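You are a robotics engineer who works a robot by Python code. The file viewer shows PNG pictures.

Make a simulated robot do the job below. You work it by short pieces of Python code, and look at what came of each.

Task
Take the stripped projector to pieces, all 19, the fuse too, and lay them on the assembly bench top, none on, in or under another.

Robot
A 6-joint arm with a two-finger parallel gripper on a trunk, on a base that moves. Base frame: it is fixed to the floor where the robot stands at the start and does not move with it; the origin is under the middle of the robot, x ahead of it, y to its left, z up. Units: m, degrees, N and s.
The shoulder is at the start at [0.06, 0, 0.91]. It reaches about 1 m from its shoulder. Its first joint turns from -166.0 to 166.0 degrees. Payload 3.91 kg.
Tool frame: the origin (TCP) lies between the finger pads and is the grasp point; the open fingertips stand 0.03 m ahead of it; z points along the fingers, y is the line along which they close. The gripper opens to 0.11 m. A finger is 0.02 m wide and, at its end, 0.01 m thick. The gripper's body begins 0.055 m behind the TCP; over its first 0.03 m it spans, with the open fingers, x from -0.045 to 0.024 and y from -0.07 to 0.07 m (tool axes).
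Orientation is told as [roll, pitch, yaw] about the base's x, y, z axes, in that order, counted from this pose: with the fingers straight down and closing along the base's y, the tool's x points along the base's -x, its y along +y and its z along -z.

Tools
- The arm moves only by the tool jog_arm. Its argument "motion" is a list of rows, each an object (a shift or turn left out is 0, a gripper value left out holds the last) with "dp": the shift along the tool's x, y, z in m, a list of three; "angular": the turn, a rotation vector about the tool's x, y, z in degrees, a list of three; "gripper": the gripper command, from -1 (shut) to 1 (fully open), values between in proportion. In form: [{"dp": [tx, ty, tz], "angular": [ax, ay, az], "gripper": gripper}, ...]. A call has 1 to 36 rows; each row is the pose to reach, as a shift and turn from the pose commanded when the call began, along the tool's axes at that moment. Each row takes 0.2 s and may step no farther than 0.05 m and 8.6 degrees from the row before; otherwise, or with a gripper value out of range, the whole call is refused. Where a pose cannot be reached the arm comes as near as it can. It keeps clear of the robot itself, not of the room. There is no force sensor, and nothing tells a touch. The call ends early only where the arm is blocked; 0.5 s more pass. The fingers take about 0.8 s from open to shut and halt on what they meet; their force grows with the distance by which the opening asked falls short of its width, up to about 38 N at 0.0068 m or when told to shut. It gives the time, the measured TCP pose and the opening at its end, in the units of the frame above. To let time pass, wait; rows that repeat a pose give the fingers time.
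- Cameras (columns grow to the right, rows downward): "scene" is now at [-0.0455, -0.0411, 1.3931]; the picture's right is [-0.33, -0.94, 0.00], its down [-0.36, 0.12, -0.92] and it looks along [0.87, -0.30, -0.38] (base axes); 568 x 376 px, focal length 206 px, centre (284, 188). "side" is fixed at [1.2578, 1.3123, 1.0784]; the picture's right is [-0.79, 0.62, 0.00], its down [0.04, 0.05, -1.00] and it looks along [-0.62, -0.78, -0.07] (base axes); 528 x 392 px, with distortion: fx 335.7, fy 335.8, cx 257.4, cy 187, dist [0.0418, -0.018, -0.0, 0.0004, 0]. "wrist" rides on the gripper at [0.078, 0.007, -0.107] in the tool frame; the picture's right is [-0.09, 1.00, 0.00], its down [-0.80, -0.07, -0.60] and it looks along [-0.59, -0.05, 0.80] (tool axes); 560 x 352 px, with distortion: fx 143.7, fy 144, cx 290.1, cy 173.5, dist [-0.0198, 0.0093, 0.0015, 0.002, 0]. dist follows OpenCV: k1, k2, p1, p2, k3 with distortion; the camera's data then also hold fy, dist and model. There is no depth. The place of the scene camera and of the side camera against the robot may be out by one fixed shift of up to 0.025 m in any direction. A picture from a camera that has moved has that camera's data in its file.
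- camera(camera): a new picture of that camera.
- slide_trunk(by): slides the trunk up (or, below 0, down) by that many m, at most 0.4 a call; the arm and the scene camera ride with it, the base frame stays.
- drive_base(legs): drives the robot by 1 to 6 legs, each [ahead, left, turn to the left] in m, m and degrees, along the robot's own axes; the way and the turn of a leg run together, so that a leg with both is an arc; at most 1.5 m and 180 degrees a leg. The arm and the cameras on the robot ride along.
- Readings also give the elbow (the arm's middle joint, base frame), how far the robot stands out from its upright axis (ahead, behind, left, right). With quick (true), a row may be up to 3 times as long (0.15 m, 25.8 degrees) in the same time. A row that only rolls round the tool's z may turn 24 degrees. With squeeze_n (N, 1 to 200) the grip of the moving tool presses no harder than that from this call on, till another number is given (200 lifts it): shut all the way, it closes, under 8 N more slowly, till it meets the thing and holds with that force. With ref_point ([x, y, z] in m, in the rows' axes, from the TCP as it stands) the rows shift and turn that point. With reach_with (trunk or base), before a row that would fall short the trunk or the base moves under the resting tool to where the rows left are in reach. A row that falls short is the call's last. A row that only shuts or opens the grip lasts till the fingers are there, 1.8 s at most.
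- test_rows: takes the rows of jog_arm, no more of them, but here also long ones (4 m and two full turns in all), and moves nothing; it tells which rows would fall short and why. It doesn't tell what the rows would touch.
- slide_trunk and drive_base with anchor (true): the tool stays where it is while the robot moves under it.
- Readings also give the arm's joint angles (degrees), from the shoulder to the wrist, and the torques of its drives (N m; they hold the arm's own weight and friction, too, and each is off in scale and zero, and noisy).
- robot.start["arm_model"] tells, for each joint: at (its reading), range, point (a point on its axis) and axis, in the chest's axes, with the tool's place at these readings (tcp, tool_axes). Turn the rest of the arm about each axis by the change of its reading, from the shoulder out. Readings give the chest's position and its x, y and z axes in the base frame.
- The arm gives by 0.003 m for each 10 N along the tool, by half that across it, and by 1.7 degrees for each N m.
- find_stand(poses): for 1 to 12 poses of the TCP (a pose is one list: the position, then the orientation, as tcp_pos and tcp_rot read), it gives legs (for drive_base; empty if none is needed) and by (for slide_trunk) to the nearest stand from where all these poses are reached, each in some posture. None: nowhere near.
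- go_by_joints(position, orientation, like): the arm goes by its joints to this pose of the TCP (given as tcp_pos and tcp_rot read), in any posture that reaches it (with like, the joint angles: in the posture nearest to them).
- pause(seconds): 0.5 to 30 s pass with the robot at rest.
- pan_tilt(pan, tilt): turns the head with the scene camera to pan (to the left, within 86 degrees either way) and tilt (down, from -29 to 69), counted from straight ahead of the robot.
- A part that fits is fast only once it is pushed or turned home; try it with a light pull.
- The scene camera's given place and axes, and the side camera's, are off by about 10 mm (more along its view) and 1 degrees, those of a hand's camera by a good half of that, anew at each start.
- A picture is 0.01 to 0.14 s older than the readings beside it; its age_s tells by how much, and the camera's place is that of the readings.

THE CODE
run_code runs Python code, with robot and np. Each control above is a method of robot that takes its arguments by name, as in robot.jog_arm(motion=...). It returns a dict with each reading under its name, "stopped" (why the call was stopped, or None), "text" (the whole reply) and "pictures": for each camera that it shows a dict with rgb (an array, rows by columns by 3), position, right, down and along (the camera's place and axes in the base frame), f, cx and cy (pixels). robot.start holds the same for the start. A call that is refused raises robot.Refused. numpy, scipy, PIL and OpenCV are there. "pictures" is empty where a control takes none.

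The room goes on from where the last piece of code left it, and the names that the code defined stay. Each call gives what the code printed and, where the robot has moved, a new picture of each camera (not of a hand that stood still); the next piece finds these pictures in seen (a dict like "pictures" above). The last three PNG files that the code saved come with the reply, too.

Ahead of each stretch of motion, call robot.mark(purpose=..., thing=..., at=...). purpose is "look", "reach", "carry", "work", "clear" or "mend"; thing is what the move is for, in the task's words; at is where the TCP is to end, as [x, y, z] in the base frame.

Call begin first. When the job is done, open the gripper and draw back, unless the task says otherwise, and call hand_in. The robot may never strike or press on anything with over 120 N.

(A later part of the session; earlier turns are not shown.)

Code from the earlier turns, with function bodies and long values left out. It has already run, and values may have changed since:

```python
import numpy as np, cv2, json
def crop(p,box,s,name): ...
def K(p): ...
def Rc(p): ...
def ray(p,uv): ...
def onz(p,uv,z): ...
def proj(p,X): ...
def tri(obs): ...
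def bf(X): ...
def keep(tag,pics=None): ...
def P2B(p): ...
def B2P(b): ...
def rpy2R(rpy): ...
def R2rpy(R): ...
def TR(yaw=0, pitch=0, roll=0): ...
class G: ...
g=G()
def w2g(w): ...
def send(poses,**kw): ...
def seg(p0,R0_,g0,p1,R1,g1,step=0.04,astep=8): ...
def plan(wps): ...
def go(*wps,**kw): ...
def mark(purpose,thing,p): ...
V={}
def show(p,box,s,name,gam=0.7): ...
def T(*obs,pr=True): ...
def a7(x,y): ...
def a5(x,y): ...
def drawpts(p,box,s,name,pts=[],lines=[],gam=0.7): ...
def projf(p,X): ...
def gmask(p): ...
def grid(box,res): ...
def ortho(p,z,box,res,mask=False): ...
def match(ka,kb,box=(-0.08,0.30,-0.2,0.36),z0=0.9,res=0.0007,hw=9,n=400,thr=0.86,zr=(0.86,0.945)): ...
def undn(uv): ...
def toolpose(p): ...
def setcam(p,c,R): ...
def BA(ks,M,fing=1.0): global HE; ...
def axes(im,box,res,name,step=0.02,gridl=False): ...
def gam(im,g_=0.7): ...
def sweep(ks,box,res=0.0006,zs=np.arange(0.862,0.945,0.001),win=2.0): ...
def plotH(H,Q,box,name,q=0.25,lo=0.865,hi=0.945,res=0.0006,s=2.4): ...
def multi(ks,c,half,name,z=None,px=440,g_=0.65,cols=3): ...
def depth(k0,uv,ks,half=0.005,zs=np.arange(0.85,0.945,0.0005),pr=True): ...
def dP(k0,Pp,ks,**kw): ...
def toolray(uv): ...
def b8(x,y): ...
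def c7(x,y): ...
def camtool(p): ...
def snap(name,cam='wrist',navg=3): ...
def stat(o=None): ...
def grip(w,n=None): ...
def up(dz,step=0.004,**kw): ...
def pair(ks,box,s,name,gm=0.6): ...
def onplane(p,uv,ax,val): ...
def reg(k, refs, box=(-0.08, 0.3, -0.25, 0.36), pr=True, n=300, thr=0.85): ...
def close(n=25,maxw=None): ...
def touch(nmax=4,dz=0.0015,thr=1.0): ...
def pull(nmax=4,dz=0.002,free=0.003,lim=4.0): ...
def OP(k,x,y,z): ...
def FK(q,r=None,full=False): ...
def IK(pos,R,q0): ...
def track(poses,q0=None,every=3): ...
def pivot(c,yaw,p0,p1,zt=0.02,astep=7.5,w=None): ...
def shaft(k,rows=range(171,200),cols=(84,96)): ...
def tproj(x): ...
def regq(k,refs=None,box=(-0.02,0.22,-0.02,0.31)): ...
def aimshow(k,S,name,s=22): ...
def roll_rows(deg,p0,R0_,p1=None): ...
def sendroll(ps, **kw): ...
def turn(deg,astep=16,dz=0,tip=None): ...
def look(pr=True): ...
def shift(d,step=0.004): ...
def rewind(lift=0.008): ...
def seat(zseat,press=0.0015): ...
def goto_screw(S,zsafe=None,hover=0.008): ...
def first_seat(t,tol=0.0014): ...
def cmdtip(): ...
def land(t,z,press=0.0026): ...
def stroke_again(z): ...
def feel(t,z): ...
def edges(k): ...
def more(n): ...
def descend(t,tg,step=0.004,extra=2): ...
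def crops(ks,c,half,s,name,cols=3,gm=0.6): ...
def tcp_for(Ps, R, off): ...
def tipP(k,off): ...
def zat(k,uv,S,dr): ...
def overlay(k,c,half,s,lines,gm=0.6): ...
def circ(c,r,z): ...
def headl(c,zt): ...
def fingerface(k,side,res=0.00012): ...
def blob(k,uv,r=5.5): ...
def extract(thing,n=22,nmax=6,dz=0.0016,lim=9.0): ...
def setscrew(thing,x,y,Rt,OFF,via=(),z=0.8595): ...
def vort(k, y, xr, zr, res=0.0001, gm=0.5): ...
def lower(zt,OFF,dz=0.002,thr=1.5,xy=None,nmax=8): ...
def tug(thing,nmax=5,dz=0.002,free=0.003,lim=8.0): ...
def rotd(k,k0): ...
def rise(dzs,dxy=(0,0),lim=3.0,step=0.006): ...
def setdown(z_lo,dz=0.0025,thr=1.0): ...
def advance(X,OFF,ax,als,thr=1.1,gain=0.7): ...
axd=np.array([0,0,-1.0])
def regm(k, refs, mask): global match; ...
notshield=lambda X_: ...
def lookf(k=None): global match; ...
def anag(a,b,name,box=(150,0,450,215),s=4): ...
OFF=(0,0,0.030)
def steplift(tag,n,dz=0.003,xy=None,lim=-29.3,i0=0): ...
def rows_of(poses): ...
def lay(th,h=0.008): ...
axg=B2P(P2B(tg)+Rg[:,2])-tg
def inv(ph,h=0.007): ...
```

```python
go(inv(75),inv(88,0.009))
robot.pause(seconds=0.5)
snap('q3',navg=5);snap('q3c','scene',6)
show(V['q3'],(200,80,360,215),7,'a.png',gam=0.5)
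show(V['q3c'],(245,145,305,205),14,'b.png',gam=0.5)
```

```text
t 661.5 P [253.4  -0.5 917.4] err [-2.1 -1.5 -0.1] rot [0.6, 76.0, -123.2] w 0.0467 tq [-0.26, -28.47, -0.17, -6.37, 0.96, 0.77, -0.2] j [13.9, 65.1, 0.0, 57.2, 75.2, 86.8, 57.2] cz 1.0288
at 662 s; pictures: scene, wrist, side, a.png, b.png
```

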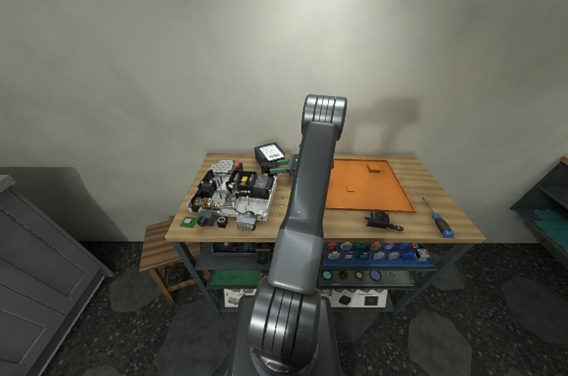

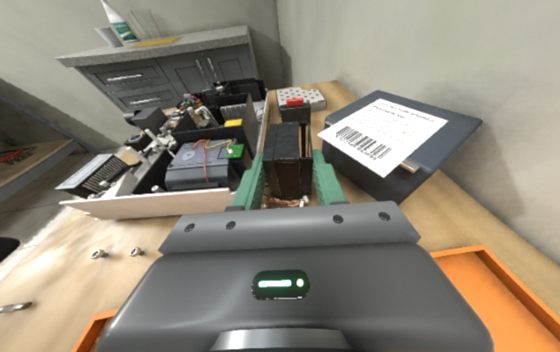

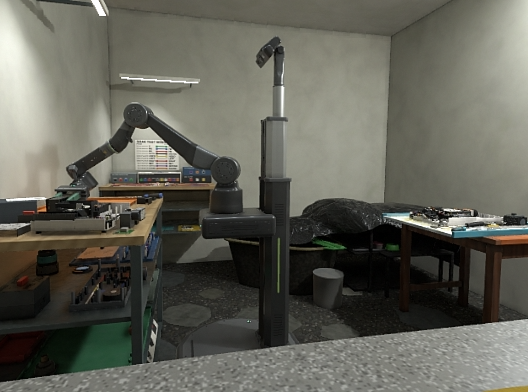

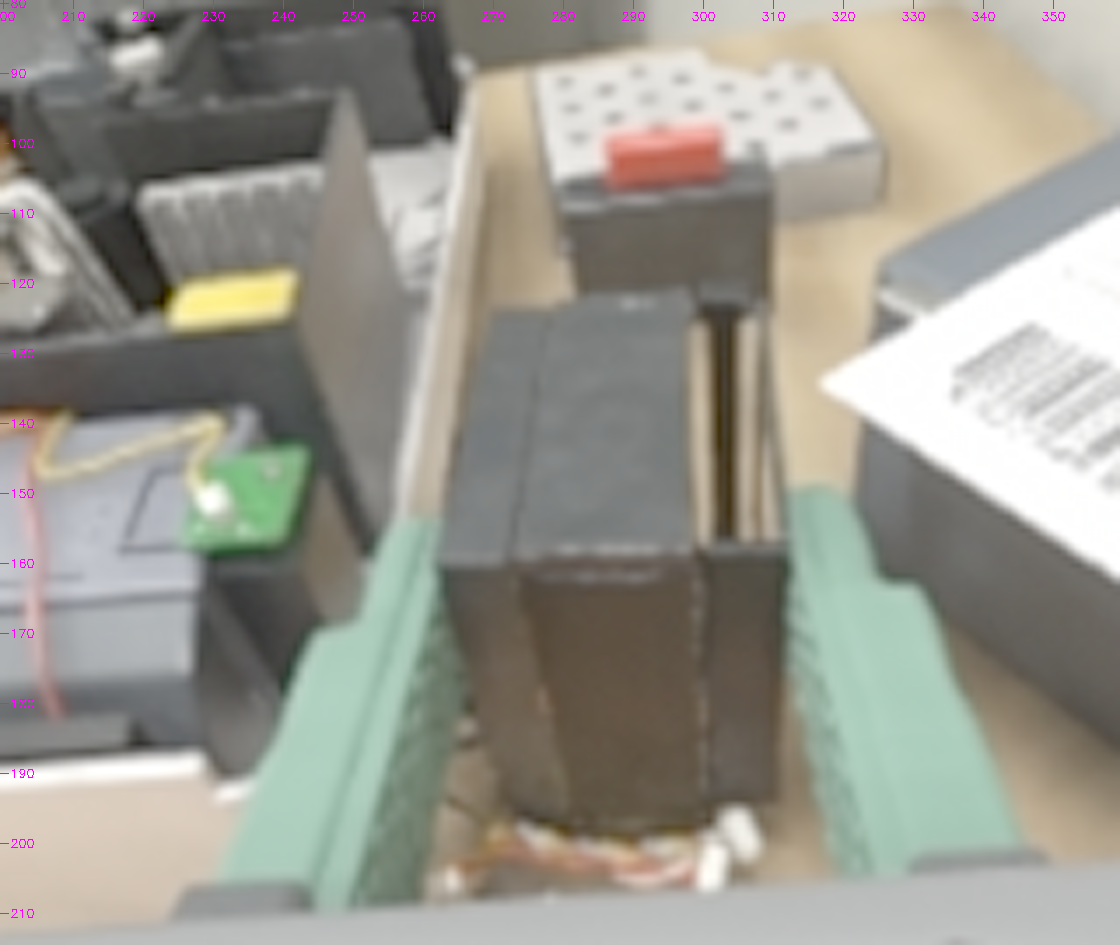

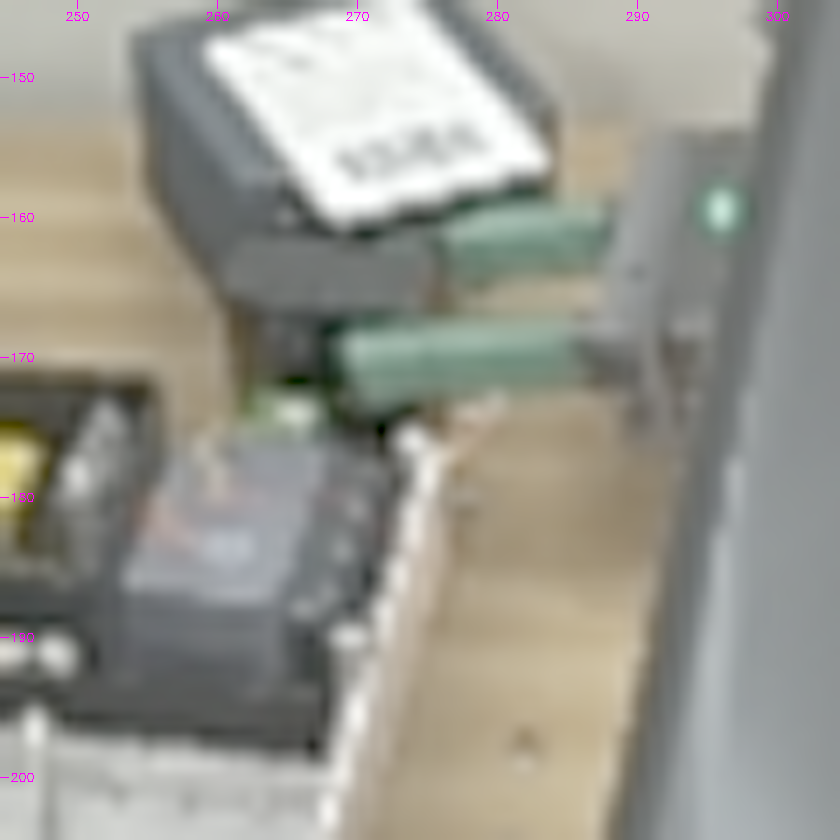

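```python
mark('carry','fan housing',(0.030,-0.215,0.926))
go({'p':(0.2545,0.0,0.935),'R':TR(-90,74),'step':0.012},{'p':(0.253,-0.025,0.985),'R':TR(-90,50),'step':0.02},{'p':(0.250,-0.075,1.02),'R':TR(-90,20),'step':0.025})
snap('q4',navg=5);snap('q4c','scene',6)
show(V['q4'],(200,20,360,215),6,'a.png',gam=0.6)
multi(['q4'],(0.23,0.04,0.856),(0.10,0.13),'b.png',px=900,cols=1)
```

```text
t 664.3 P [ 248.8  -75.1 1021. ] err [-1.2 -0.1  1. ] rot [0.1, 19.9, -123.8] w 0.0467 tq [-0.48, -24.74, -0.24, -8.29, -0.29, 0.03, -0.31] j [4.6, 44.8, 0.0, 58.7, 20.4, 75.8, 89.0] cz 1.0288
at 664 s; pictures: scene, wrist, side, a.png, b.png
```

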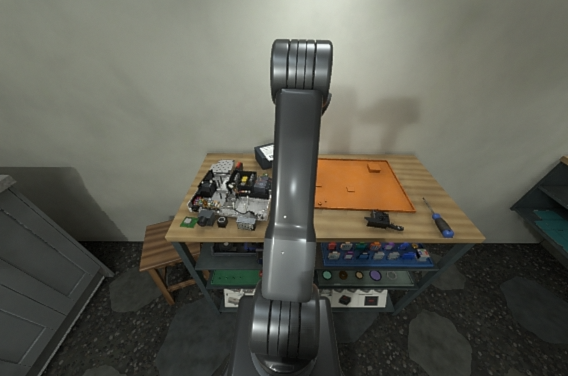

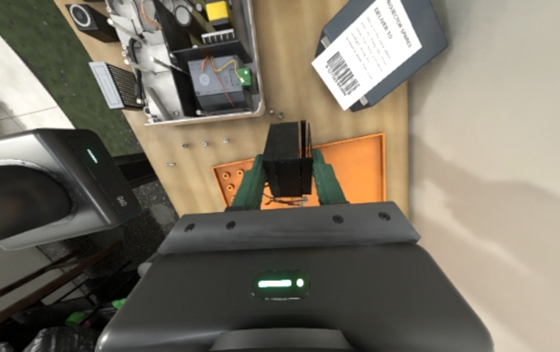

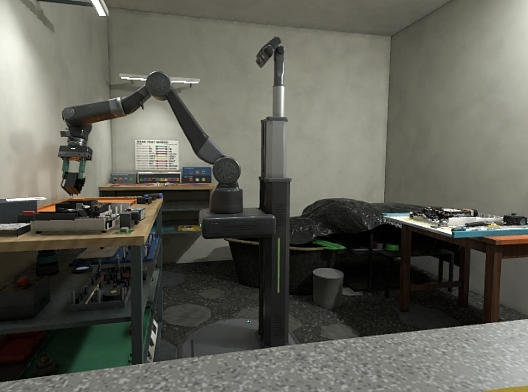

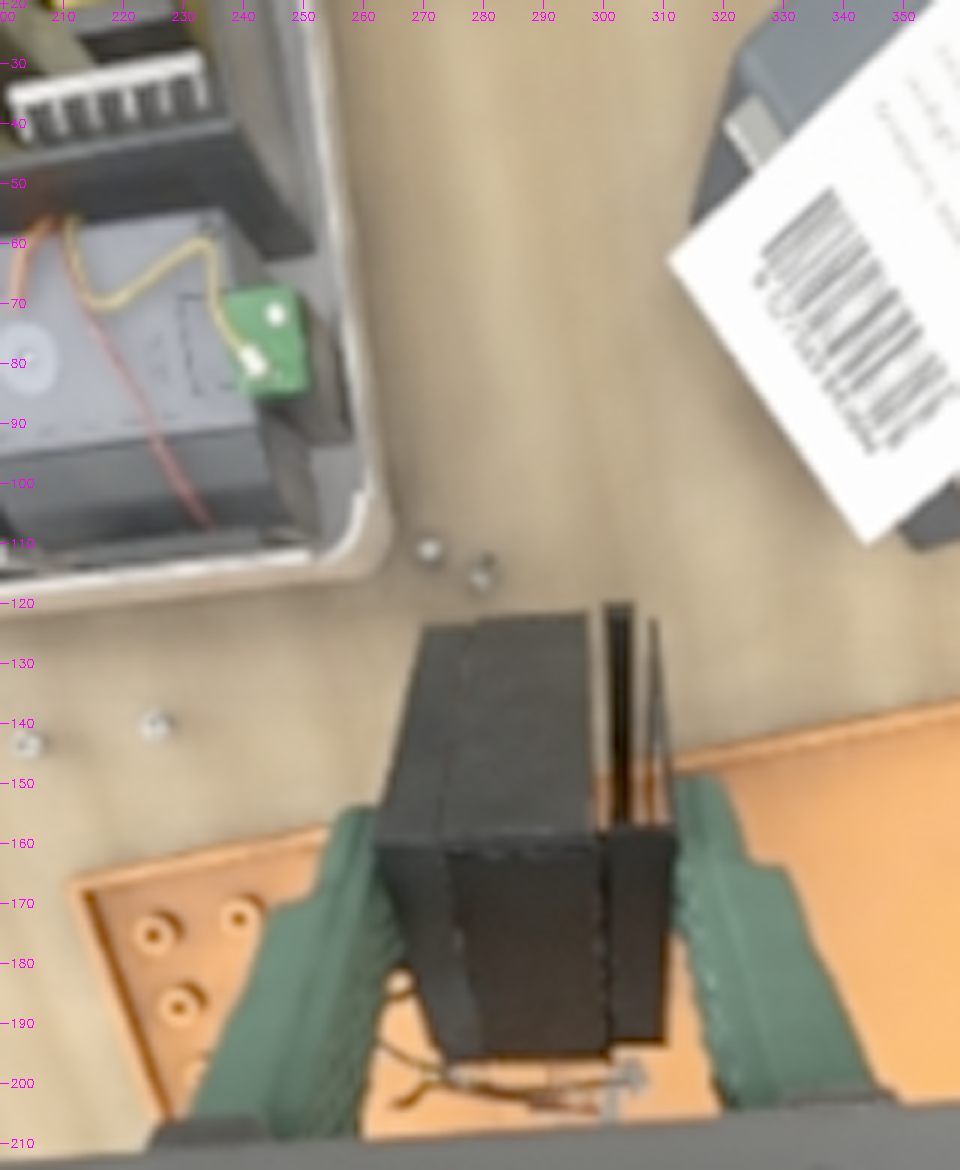

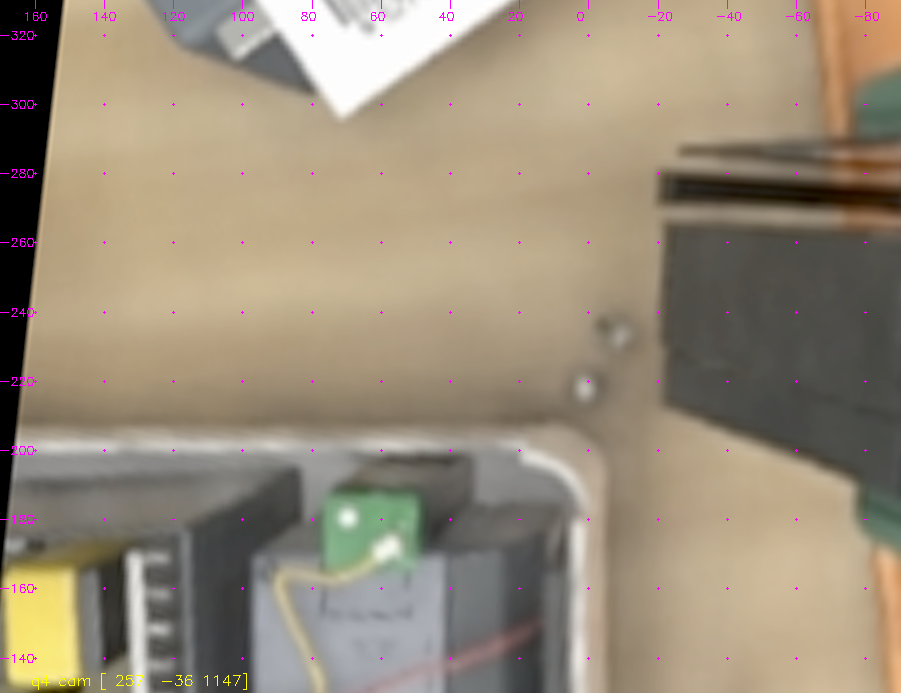

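```python
Rg=TR(-90,-12);tg=np.array([0.047,-0.272,0.928])
mark('carry','fan housing',tg)
go({'p':(0.130,-0.200,1.01),'R':TR(-90,-2)},{'p':tg+[0.008,0.008,0.045],'R':Rg},{'p':tg+[0,0,0.012],'step':0.018},{'p':tg+[0,0,0.002],'step':0.006})
print(setdown(0.921,dz=0.002,thr=0.7))
mark('clear','fan housing',tg+[0,0.01,0.07])
grip(0.062,200)
go({'p':B2P(g.pos)-axg*0.035,'step':0.018},{'p':B2P(g.pos)-axg*0.035+[0.01,0.03,0.05],'R':TR(-80,-6)})
snap('q5');show(V['q5'],(180,20,400,215),5,'a.png',gam=0.6)
```

```text
t 667.8 P [  45.1 -272.   929.2] err [-1.9 -0.  -0.8] rot [0.1, -11.9, -123.7] w 0.0467 tq [-1.03, -16.66, -0.17, -5.23, -0.6, 0.06, -0.21] j [14.6, 32.9, 0.0, 105.3, -18.0, 41.8, 97.4] cz 1.0311
t 668.5 P [  43.3 -272.2  927.4] err [-3.7 -0.2 -0.6] rot [0.0, -11.8, -123.6] w 0.0467 tq [-0.36, -17.09, -0.14, -5.06, -0.61, 0.06, -0.3] j [14.5, 33.1, 0.0, 105.5, -18.1, 41.4, 97.7] cz 1.0311
t 668.9 P [  44.6 -273.1  926.1] err [-2.4 -1.1  0.1] rot [0.0, -11.8, -123.6] w 0.0467 tq [-0.57, -15.8, -0.26, -4.19, -0.51, -0.21, -0.18] j [14.6, 33.2, 0.0, 105.6, -18.1, 41.2, 97.5] cz 1.0312
True
t 669.7 P [  43.7 -274.   924.2] err [-3.3 -2.  -1.8] rot [0.1, -11.8, -123.8] w 0.0617 tq [-0.89, -16.58, -0.15, -4.51, -0.68, 0.06, -0.19] j [14.7, 33.3, 0.0, 105.6, -18.1, 40.9, 97.5] cz 1.0311
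t 671.1 P [  53.5 -234.8 1011.6] err [-3.5 -0.1  1.4] rot [-0.1, -6.1, -113.6] w 0.0617 tq [-0.41, -14.64, -0.33, -6.67, -0.67, -0.02, -0.23] j [11.8, 23.8, 0.0, 98.3, -7.2, 56.7, 80.5] cz 1.0311
at 671 s; pictures: scene, wrist, side, a.png
```

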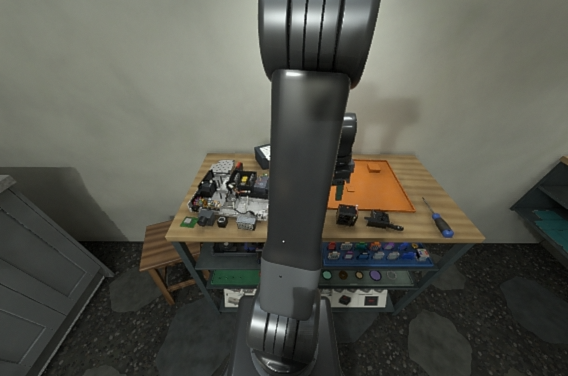

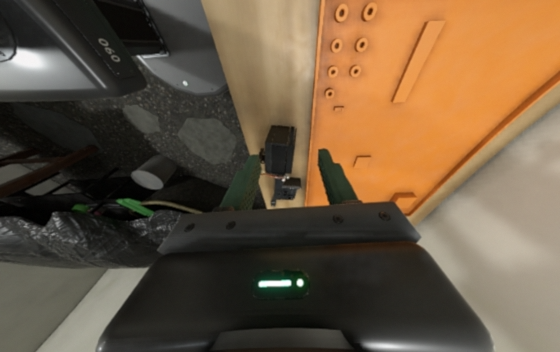

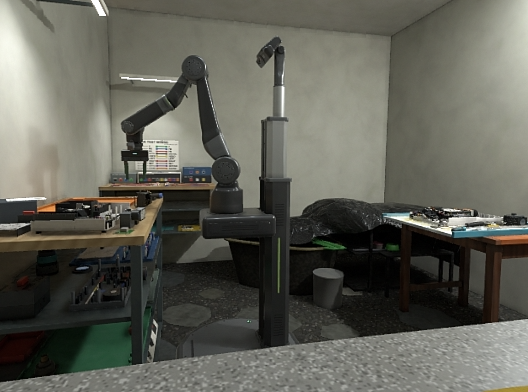

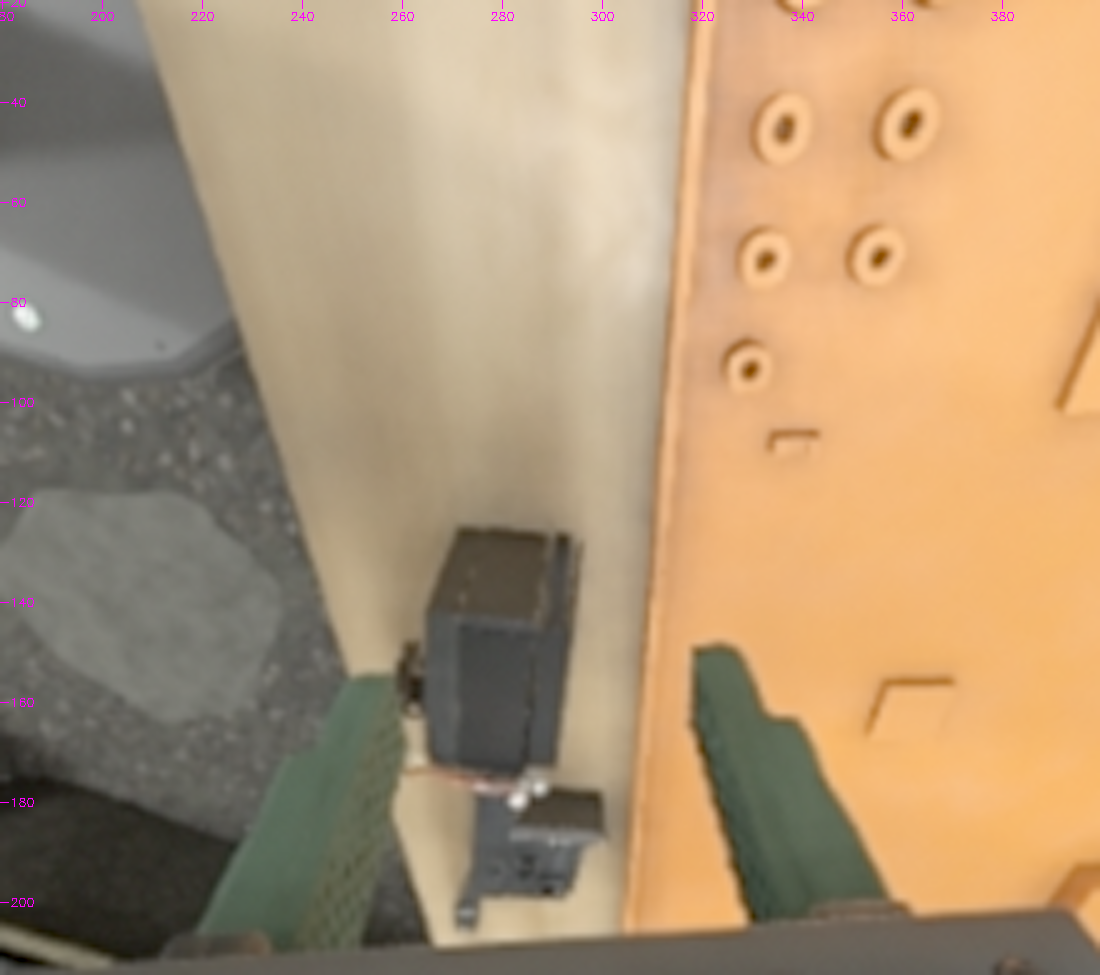

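```python
mark('reach','thermostat bracket',(0.100,0.258,0.975))
go({'p':(0.105,-0.05,1.05),'R':TR(-45),'w':0.05},{'p':(0.150,0.130,1.02),'R':TR(-15)},{'p':(0.175,0.205,0.995),'R':TR(0)})
g.mask=lambda P_: (P_[0]<0.06 or P_[1]<0.215)
lookf('r1')
go({'p':(0.135,0.258,0.985)})
lookf('r2')
show(V['r1'],(220,0,440,200),5,'a.png',gam=0.5);show(V['r2'],(200,20,380,200),6,'b.png',gam=0.45)
```

```text
t 674.8 P [176.3 204.1 994.4] err [ 1.3 -0.9 -0.6] rot [0.2, -0.1, -33.7] w 0.0495 tq [-0.35, -25.42, -0.25, -7.37, -0.79, -0.08, -0.34] j [-29.3, 48.7, 0.0, 58.0, -0.1, 73.1, 37.8] cz 1.031
   r1 tcp [177.  204.6 994.4] cmd [175. 205. 995.]
t 675.7 P [134.9 256.4 984.7] err [-0.1 -1.6 -0.3] rot [0.1, -0.2, -33.7] w 0.0495 tq [-0.72, -24.79, 0.1, -8.09, -0.69, 0.07, -0.31] j [-35.4, 48.6, 0.0, 59.7, -0.2, 71.4, 44.0] cz 1.031
   r2 tcp [135.6 256.1 984.6] cmd [135. 258. 985.]
at 676 s; pictures: scene, wrist, side, a.png, b.png
```

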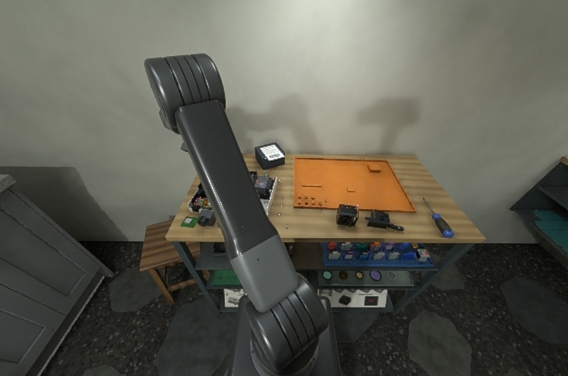

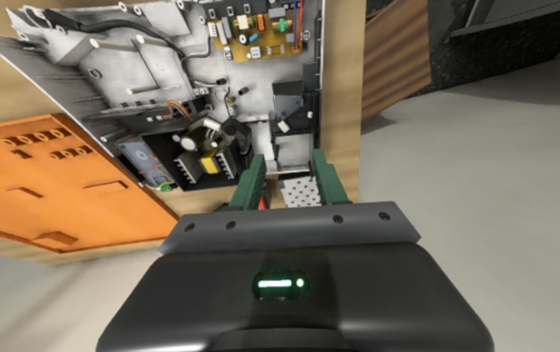

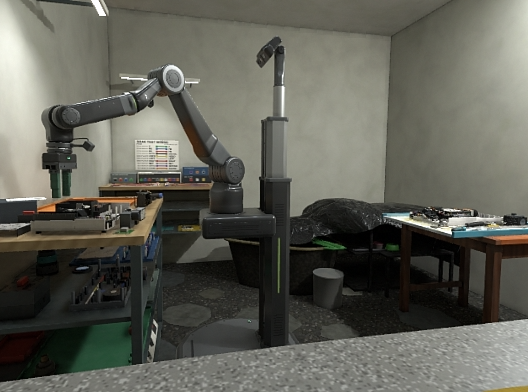

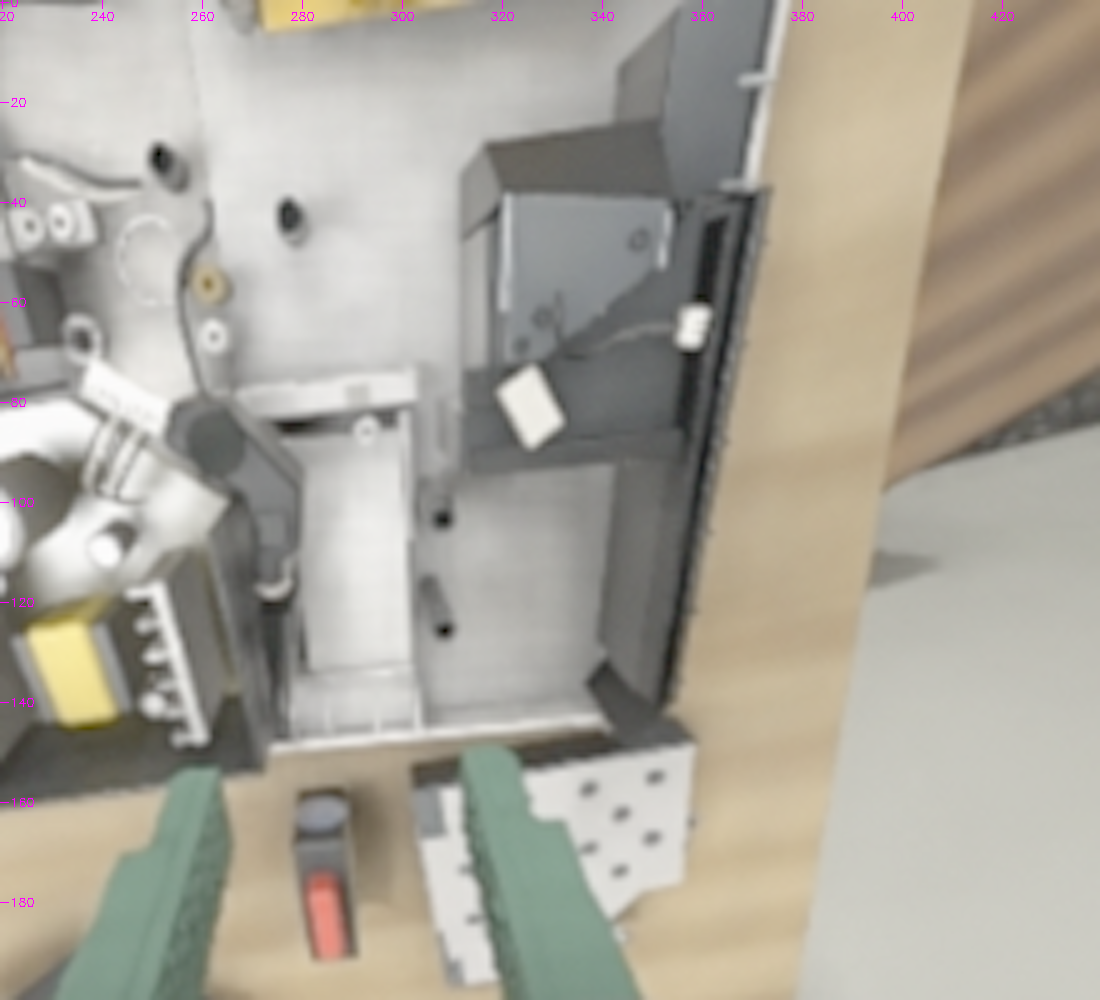

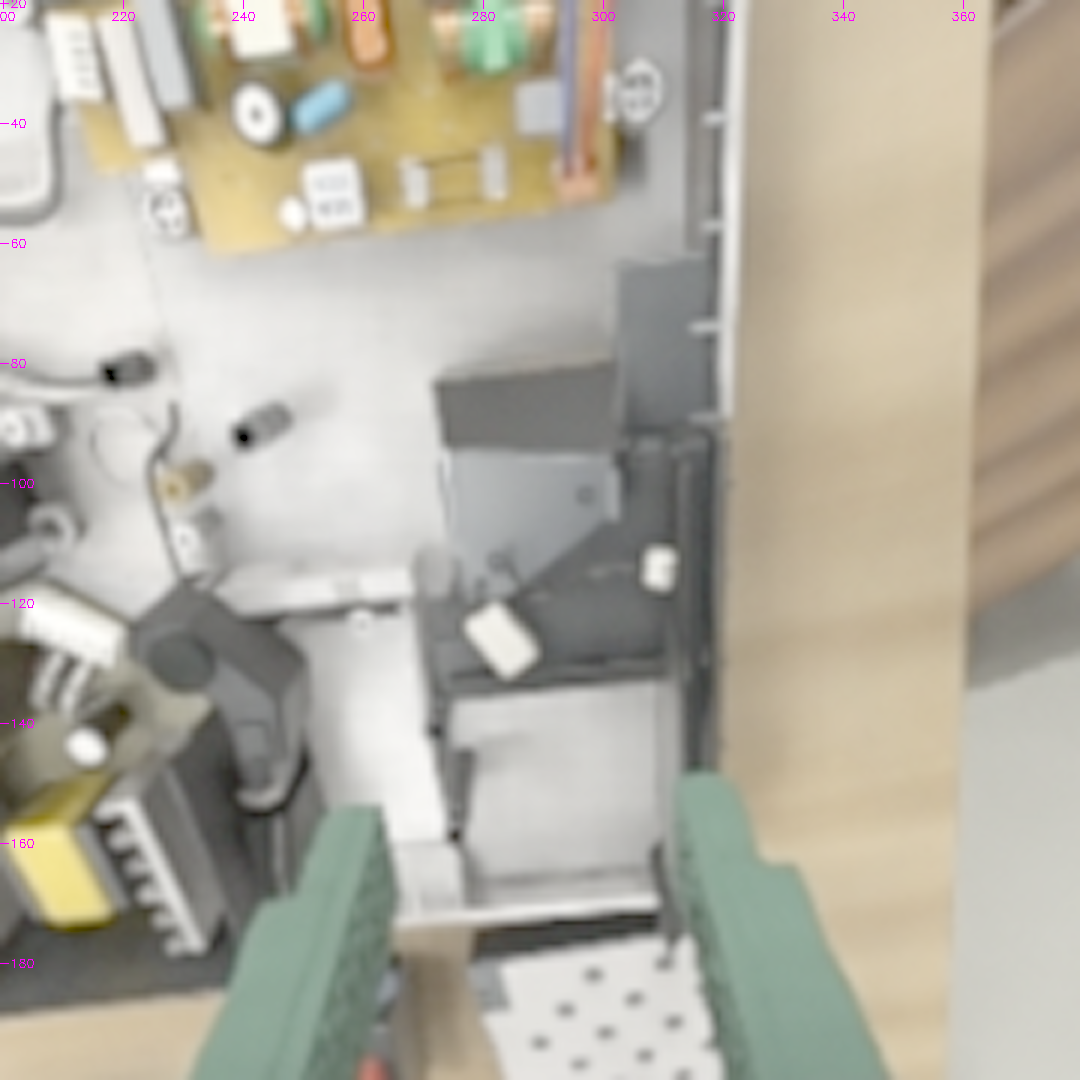

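```python
import builtins
def TT(*obs):
    X,res=tri([(V[k],np.array(u,float)) for k,u in obs]);print((B2P(X)*1000).round(1),np.round(res,1).tolist());return B2P(X)
TT(('r1',(317,28.5)),('r2',(271.7,83)))
TT(('r1',(320,38.5)),('r2',(273.7,94.5)))
TT(('r1',(325.8,81)),('r2',(283,126)))
TT(('r1',(358,65)),('r2',(309.3,114)))
TT(('r1',(347.3,47.5)),('r2',(297.2,102)))
TT(('r1',(356,91)),('r2',(310,132)))
TT(('r1',(313,94)),('r2',(274,136)))
multi(['r1','r2','t182','p2','h5','t140'],(0.105,0.262,0.912),(0.055,0.045),'a.png',g_=0.45)
crops(['r1','r2','p2','q2','h5','t140'],(0.10,0.262,0.90),45,5,'b.png',gm=0.45)
```

```text
[ 68.5 244.2 899. ] [[-0.2, -0.3], [0.2, 0.2]]
[ 78.  245.6 912.2] [[0.2, 0.4], [-0.2, -0.3]]
[113.  252.1 915.4] [[-0.1, -0.1], [0.1, 0.1]]
[101.8 284.2 916. ] [[-0.1, -0.1], [0.1, 0.1]]
[ 87.2 270.8 917.9] [[0.0, 0.1], [-0.1, -0.1]]
[124.7 285.6 915.8] [[-0.8, -1.0], [0.7, 0.9]]
[124.9 238.7 913.9] [[0.1, 0.1], [-0.1, -0.1]]
at 676 s; pictures: a.png, b.png
```

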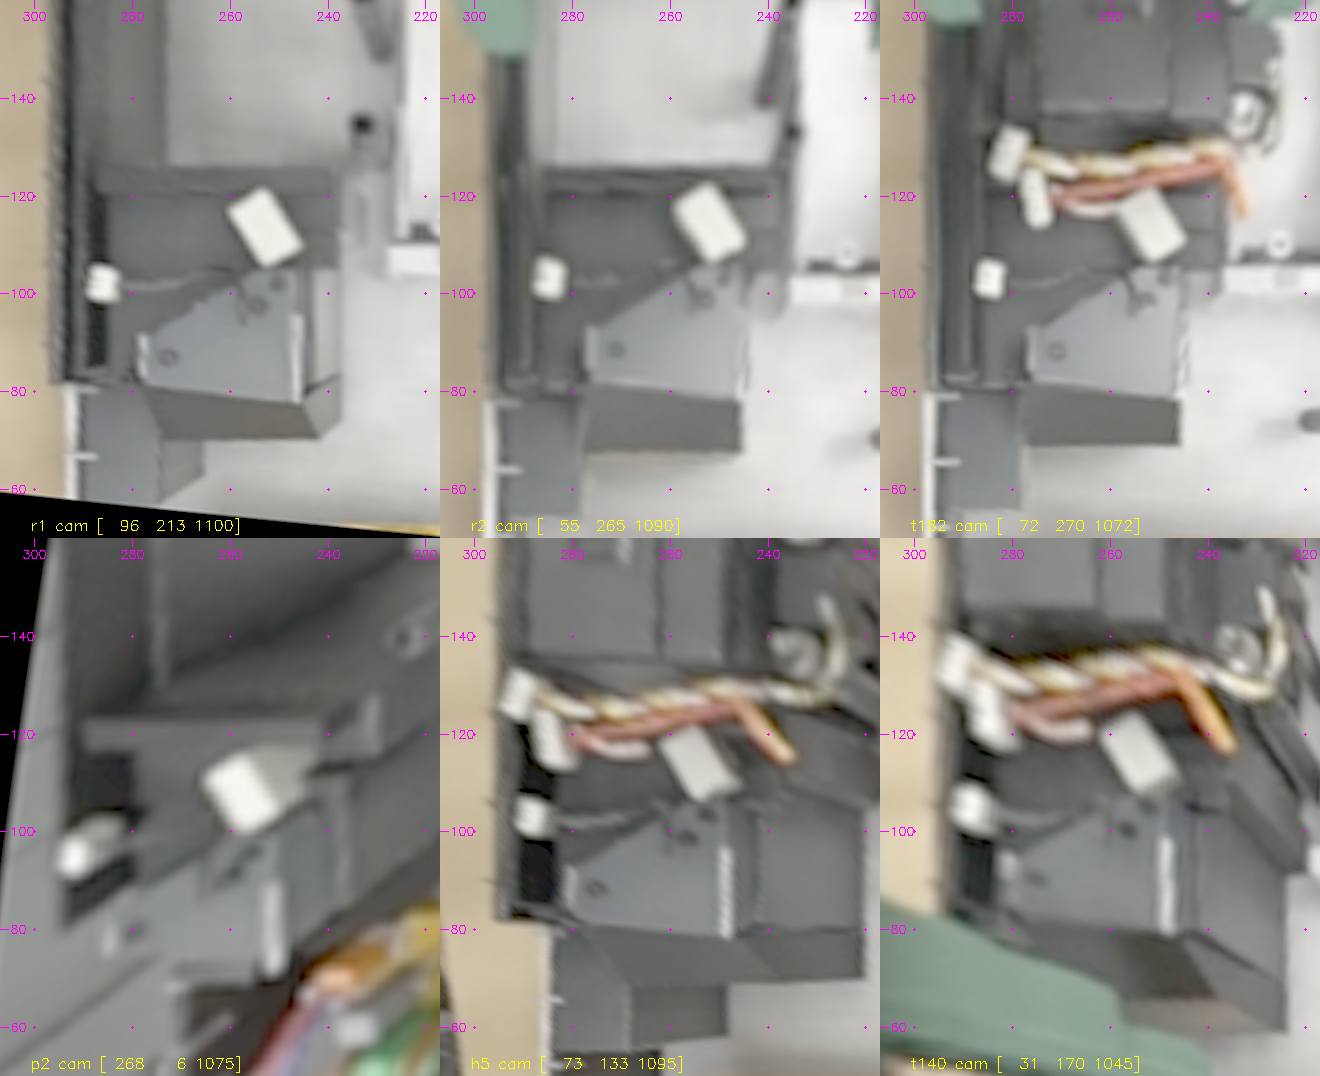

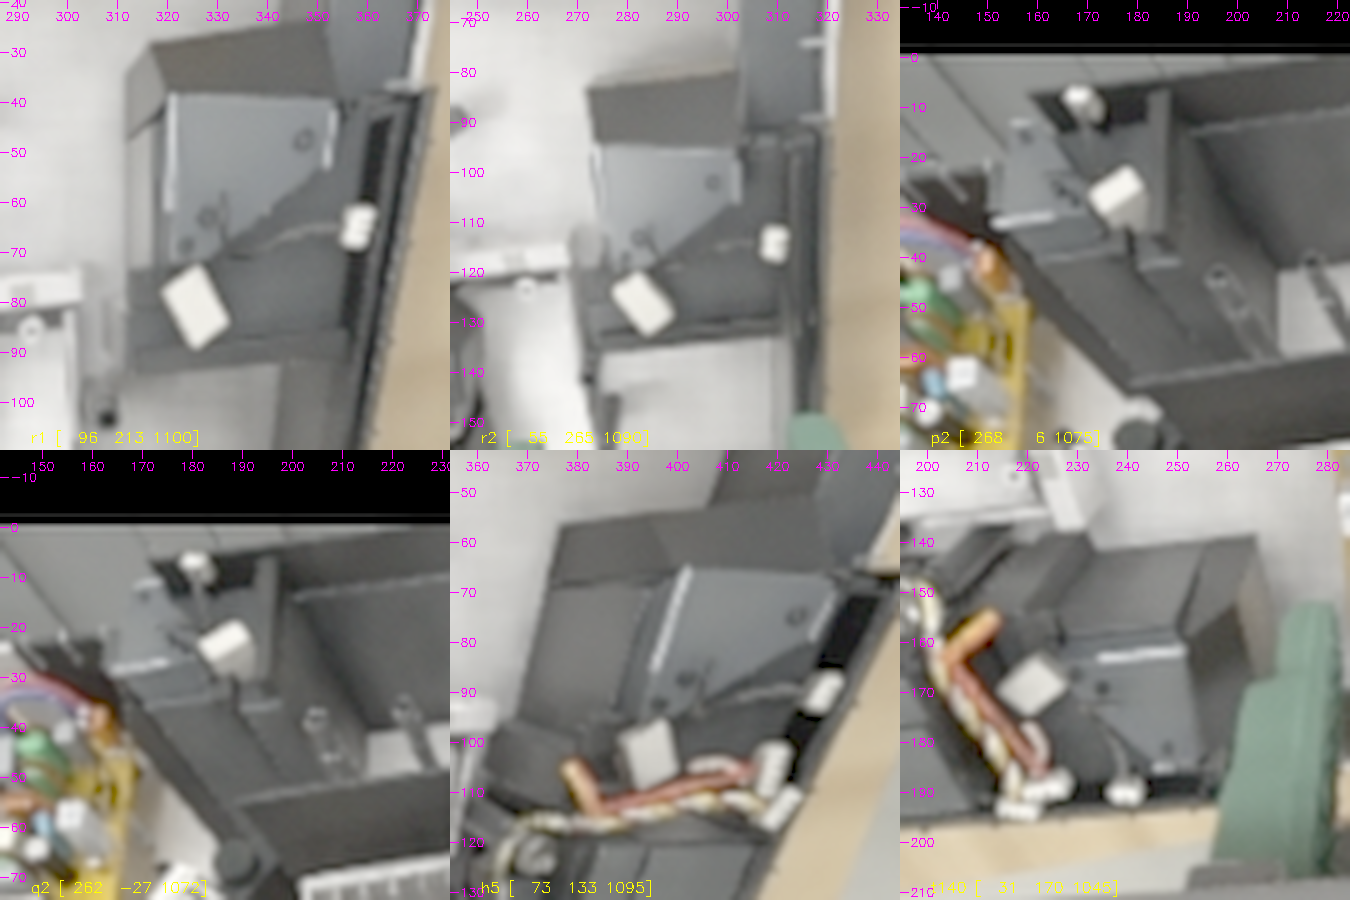

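```python
X=np.array([0.0968,0.258,0.887]);mark('reach','thermostat bracket',X+[0,0,0.03])
REF2=['r1','r2','t148','h4','h5','t140'];g.mask=lambda P_: (P_[0]<0.06 or P_[1]<0.215)
go({'p':(0.110,0.259,0.975),'R':TR(50),'w':0.064},{'p':(0.0975,0.259,0.958),'R':TR(90),'w':0.067});lookf()
show(V[g.k],(200,40,380,210),6,'a.png',gam=0.5)
```

```text
t 678.7 P [ 95.6 257.3 957. ] err [-1.9 -1.7 -1. ] rot [0.1, 0.2, 56.3] w 0.0667 tq [-0.95, -24.52, -0.19, -6.98, -0.75, 0.01, -0.21] j [-38.0, 47.1, 0.0, 67.3, 0.1, 65.7, -43.5] cz 1.031
   t215 tcp [ 97.4 257.5 958.4] cmd [ 97.5 259.  958. ]
at 679 s; pictures: scene, wrist, side, a.png
```

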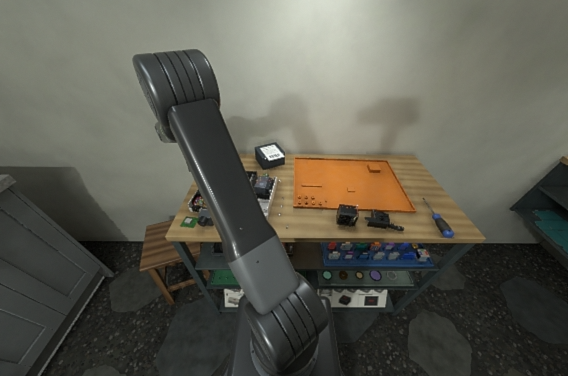

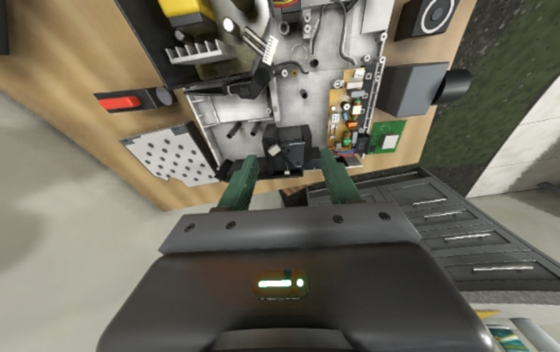

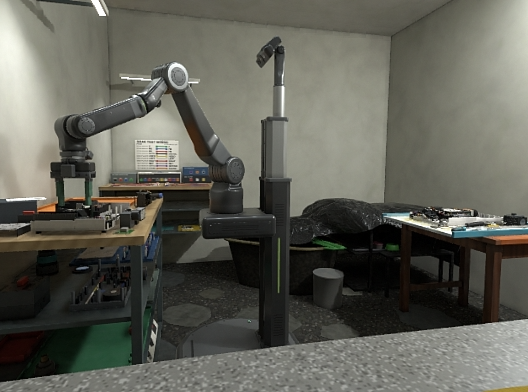

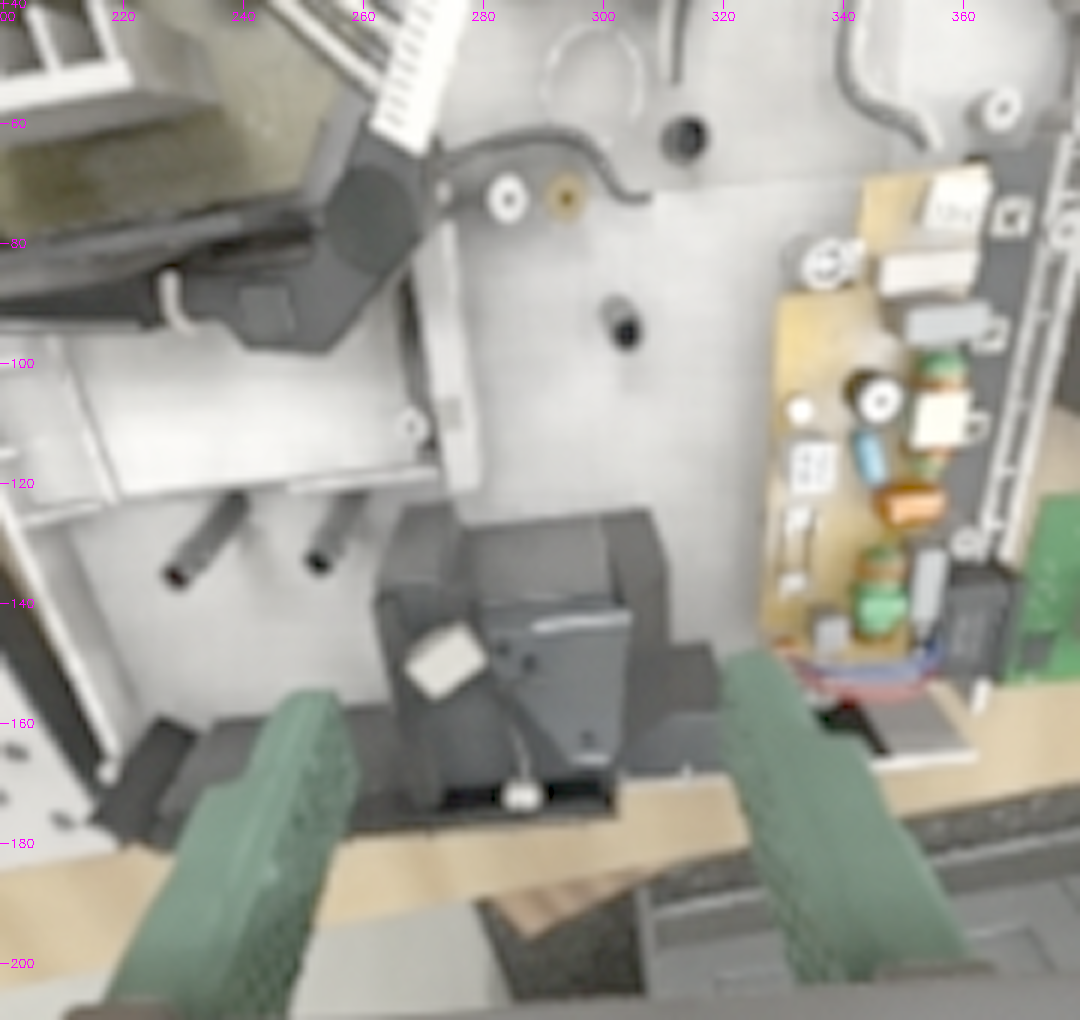

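```python
ok=advance(X,OFF,axd,[-0.022,-0.008,0.0]);print(ok)
close(28);lookf('s0');snap('s0s','side',4)
ok=tug('thermostat bracket',nmax=3,dz=0.0017,lim=4.6);print(ok)
lookf('s1');snap('s1s','side',4)
anag('s0','s1','a.png',box=(190,60,390,205),s=6);anag('s0s','s1s','b.png',box=(0,180,140,250),s=9)
```

```text
t 680.1 P [ 97.  258.1 937.3] err [-0.1 -1.3 -1.3] rot [0.1, 0.3, 56.2] w 0.0667 tq [-0.47, -25.47, -0.2, -6.59, -0.76, 0.05, -0.22] j [-38.0, 48.8, 0.0, 68.1, 0.1, 63.3, -43.4] cz 1.031
   t216 tcp [ 98.4 258.1 936.9] cmd [ 97.1 259.4 938.6]
   lat [ 1.5 -0.   0. ] along -19.9
t 681.1 P [ 93.8 258.  926. ] err [-2.2 -1.4 -0.8] rot [0.1, 0.3, 56.2] w 0.0667 tq [-0.32, -24.97, -0.13, -6.42, -0.7, -0.06, -0.28] j [-38.2, 49.5, 0.0, 68.9, 0.1, 61.8, -43.3] cz 1.031
   t217 tcp [ 95.8 258.2 925.6] cmd [ 96.  259.4 926.8]
   lat [-1.1  0.1  0. ] along -8.6
t 682.0 P [ 93.6 258.6 916.9] err [-3.2 -0.8 -1.3] rot [0.1, 0.3, 56.2] w 0.0667 tq [-0.89, -25.12, -0.25, -6.28, -0.77, -0.08, -0.23] j [-38.2, 50.3, 0.0, 69.1, 0.1, 60.8, -43.2] cz 1.031
   t218 tcp [ 96.3 258.7 916.5] cmd [ 96.8 259.4 918.2]
   lat [-0.5  0.6  0. ] along 0.5
True
t 683.5 P [ 93.7 258.4 916.9] err [-3.1 -1.  -1.3] rot [0.0, 0.3, 56.4] w 0.058 tq [-0.45, -25.07, 0.01, -6.36, -0.76, 0.02, -0.23] j [-38.2, 50.2, 0.0, 69.2, -0.2, 60.6, -43.2] cz 1.031
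   s0 tcp [ 97.3 258.6 916.2] cmd [ 96.8 259.4 918.2]
t 683.9 P [ 93.7 258.4 916.9] err [-3.1 -1.  -3. ] rot [0.0, 0.3, 56.4] w 0.058 tq [-0.66, -28.01, -0.05, -7.4, -1.08, 0.11, -0.16] j [-38.3, 50.2, 0.0, 69.3, -0.2, 60.6, -43.2] cz 1.0309
t 684.3 P [ 93.7 258.4 916.9] err [-3.1 -1.  -4.7] rot [0.0, 0.2, 56.4] w 0.058 tq [0.85, -29.85, -0.15, -7.08, -1.49, 0.42, -0.19] j [-38.3, 50.1, 0.0, 69.4, -0.2, 60.6, -43.2] cz 1.0296
holds
False
   s1 tcp [ 97.3 258.6 916.3] cmd [ 96.8 259.4 921.6]
at 684 s; pictures: scene, wrist, side, a.png, b.png
```

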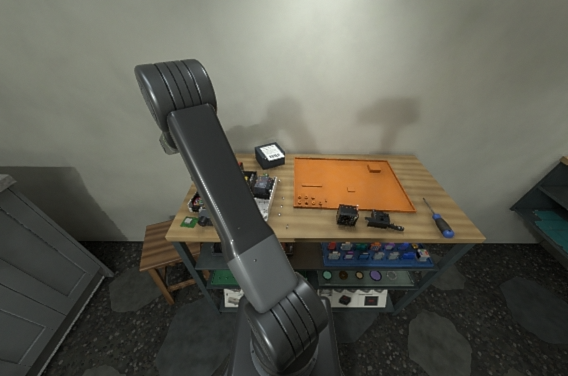

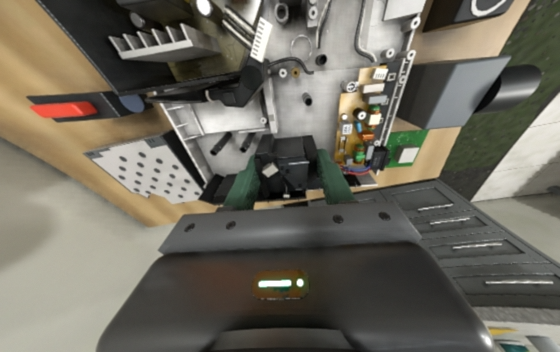

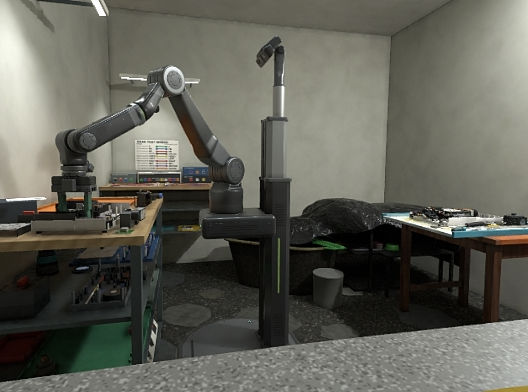

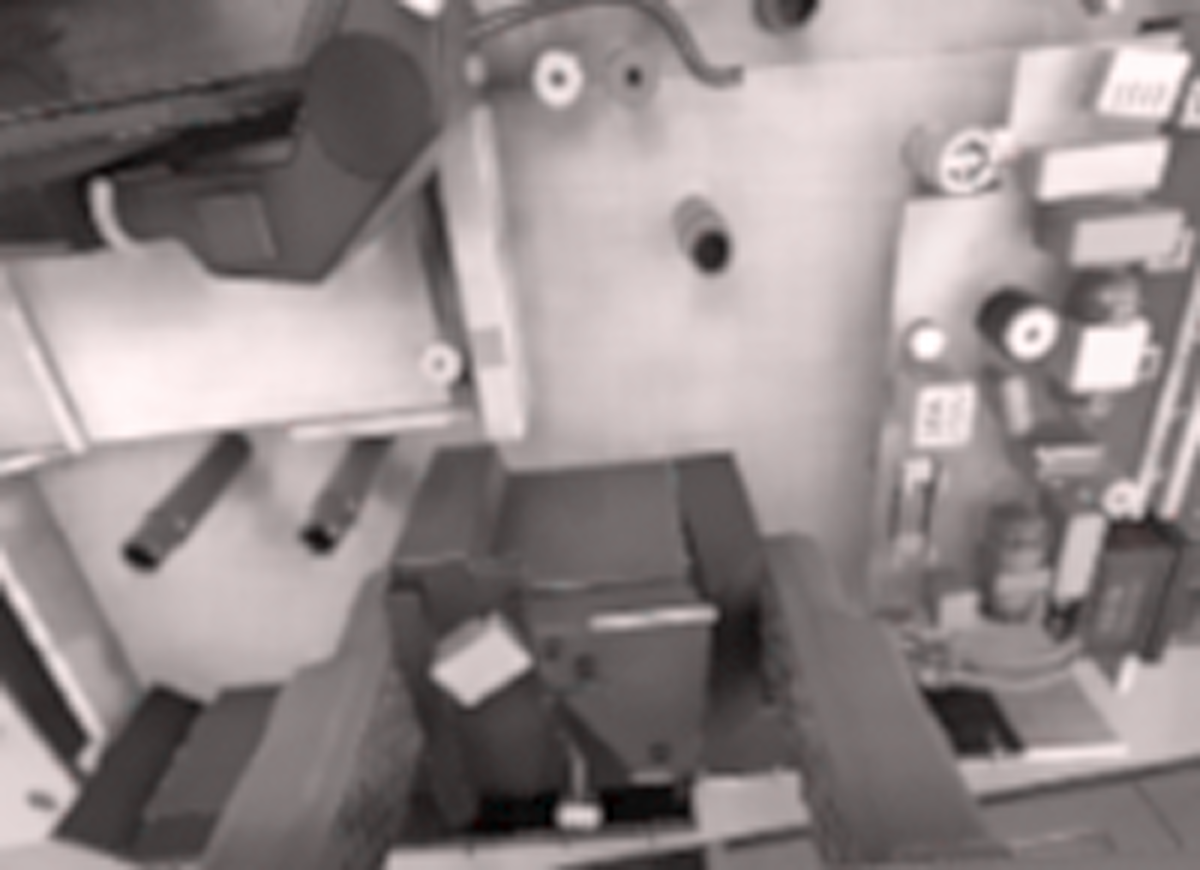

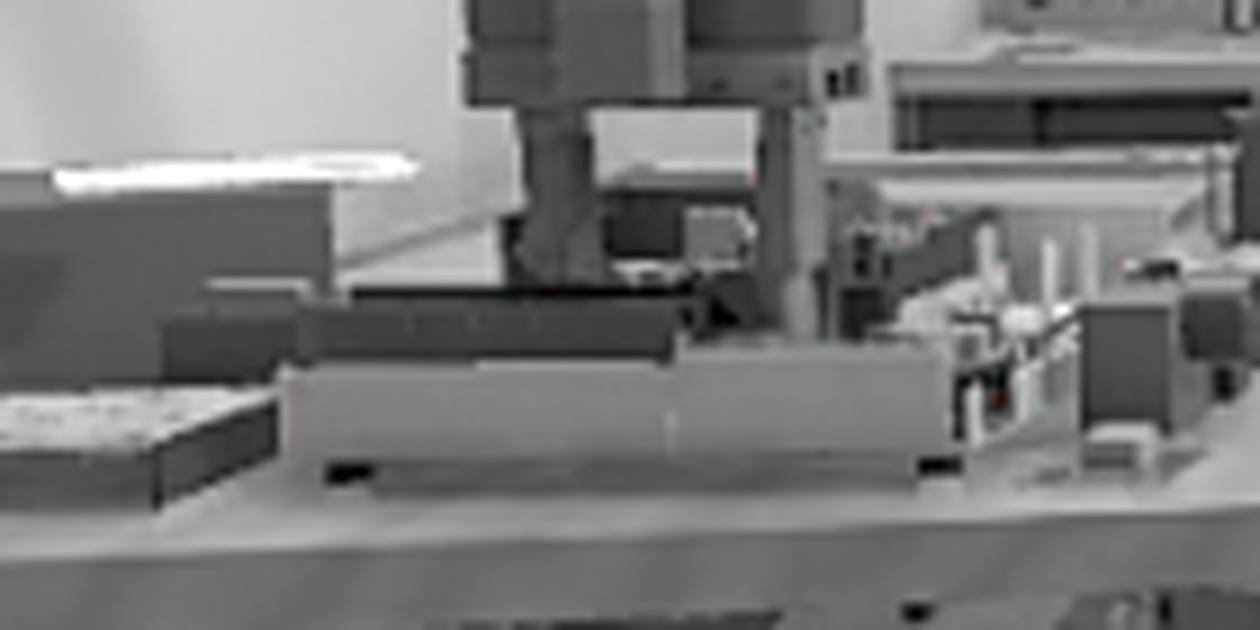

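```python
z0=g.r['tcp_pos'][2]
for i in range(3):
    up(0.0014)
    if g.r['tcp_pos'][2]-z0>0.0012 or g.r['joint torques'][1]<-33.5: break
lookf('s2');snap('s2s','side',4)
anag('s0','s2','a.png',box=(190,60,390,205),s=6);anag('s0s','s2s','b.png',box=(0,180,140,250),s=9)
```

```text
t 684.9 P [ 94.6 257.8 919. ] err [-2.2 -1.5 -4. ] rot [0.0, 0.0, 56.6] w 0.0577 tq [0.91, -29.38, -0.09, -7.79, -1.54, 0.7, -0.15] j [-38.2, 49.9, 0.0, 69.6, 0.1, 60.4, -43.6] cz 1.0297
   s2 tcp [ 97.3 258.5 916.9] cmd [ 96.8 259.4 923. ]
at 685 s; pictures: scene, wrist, side, a.png, b.png
```

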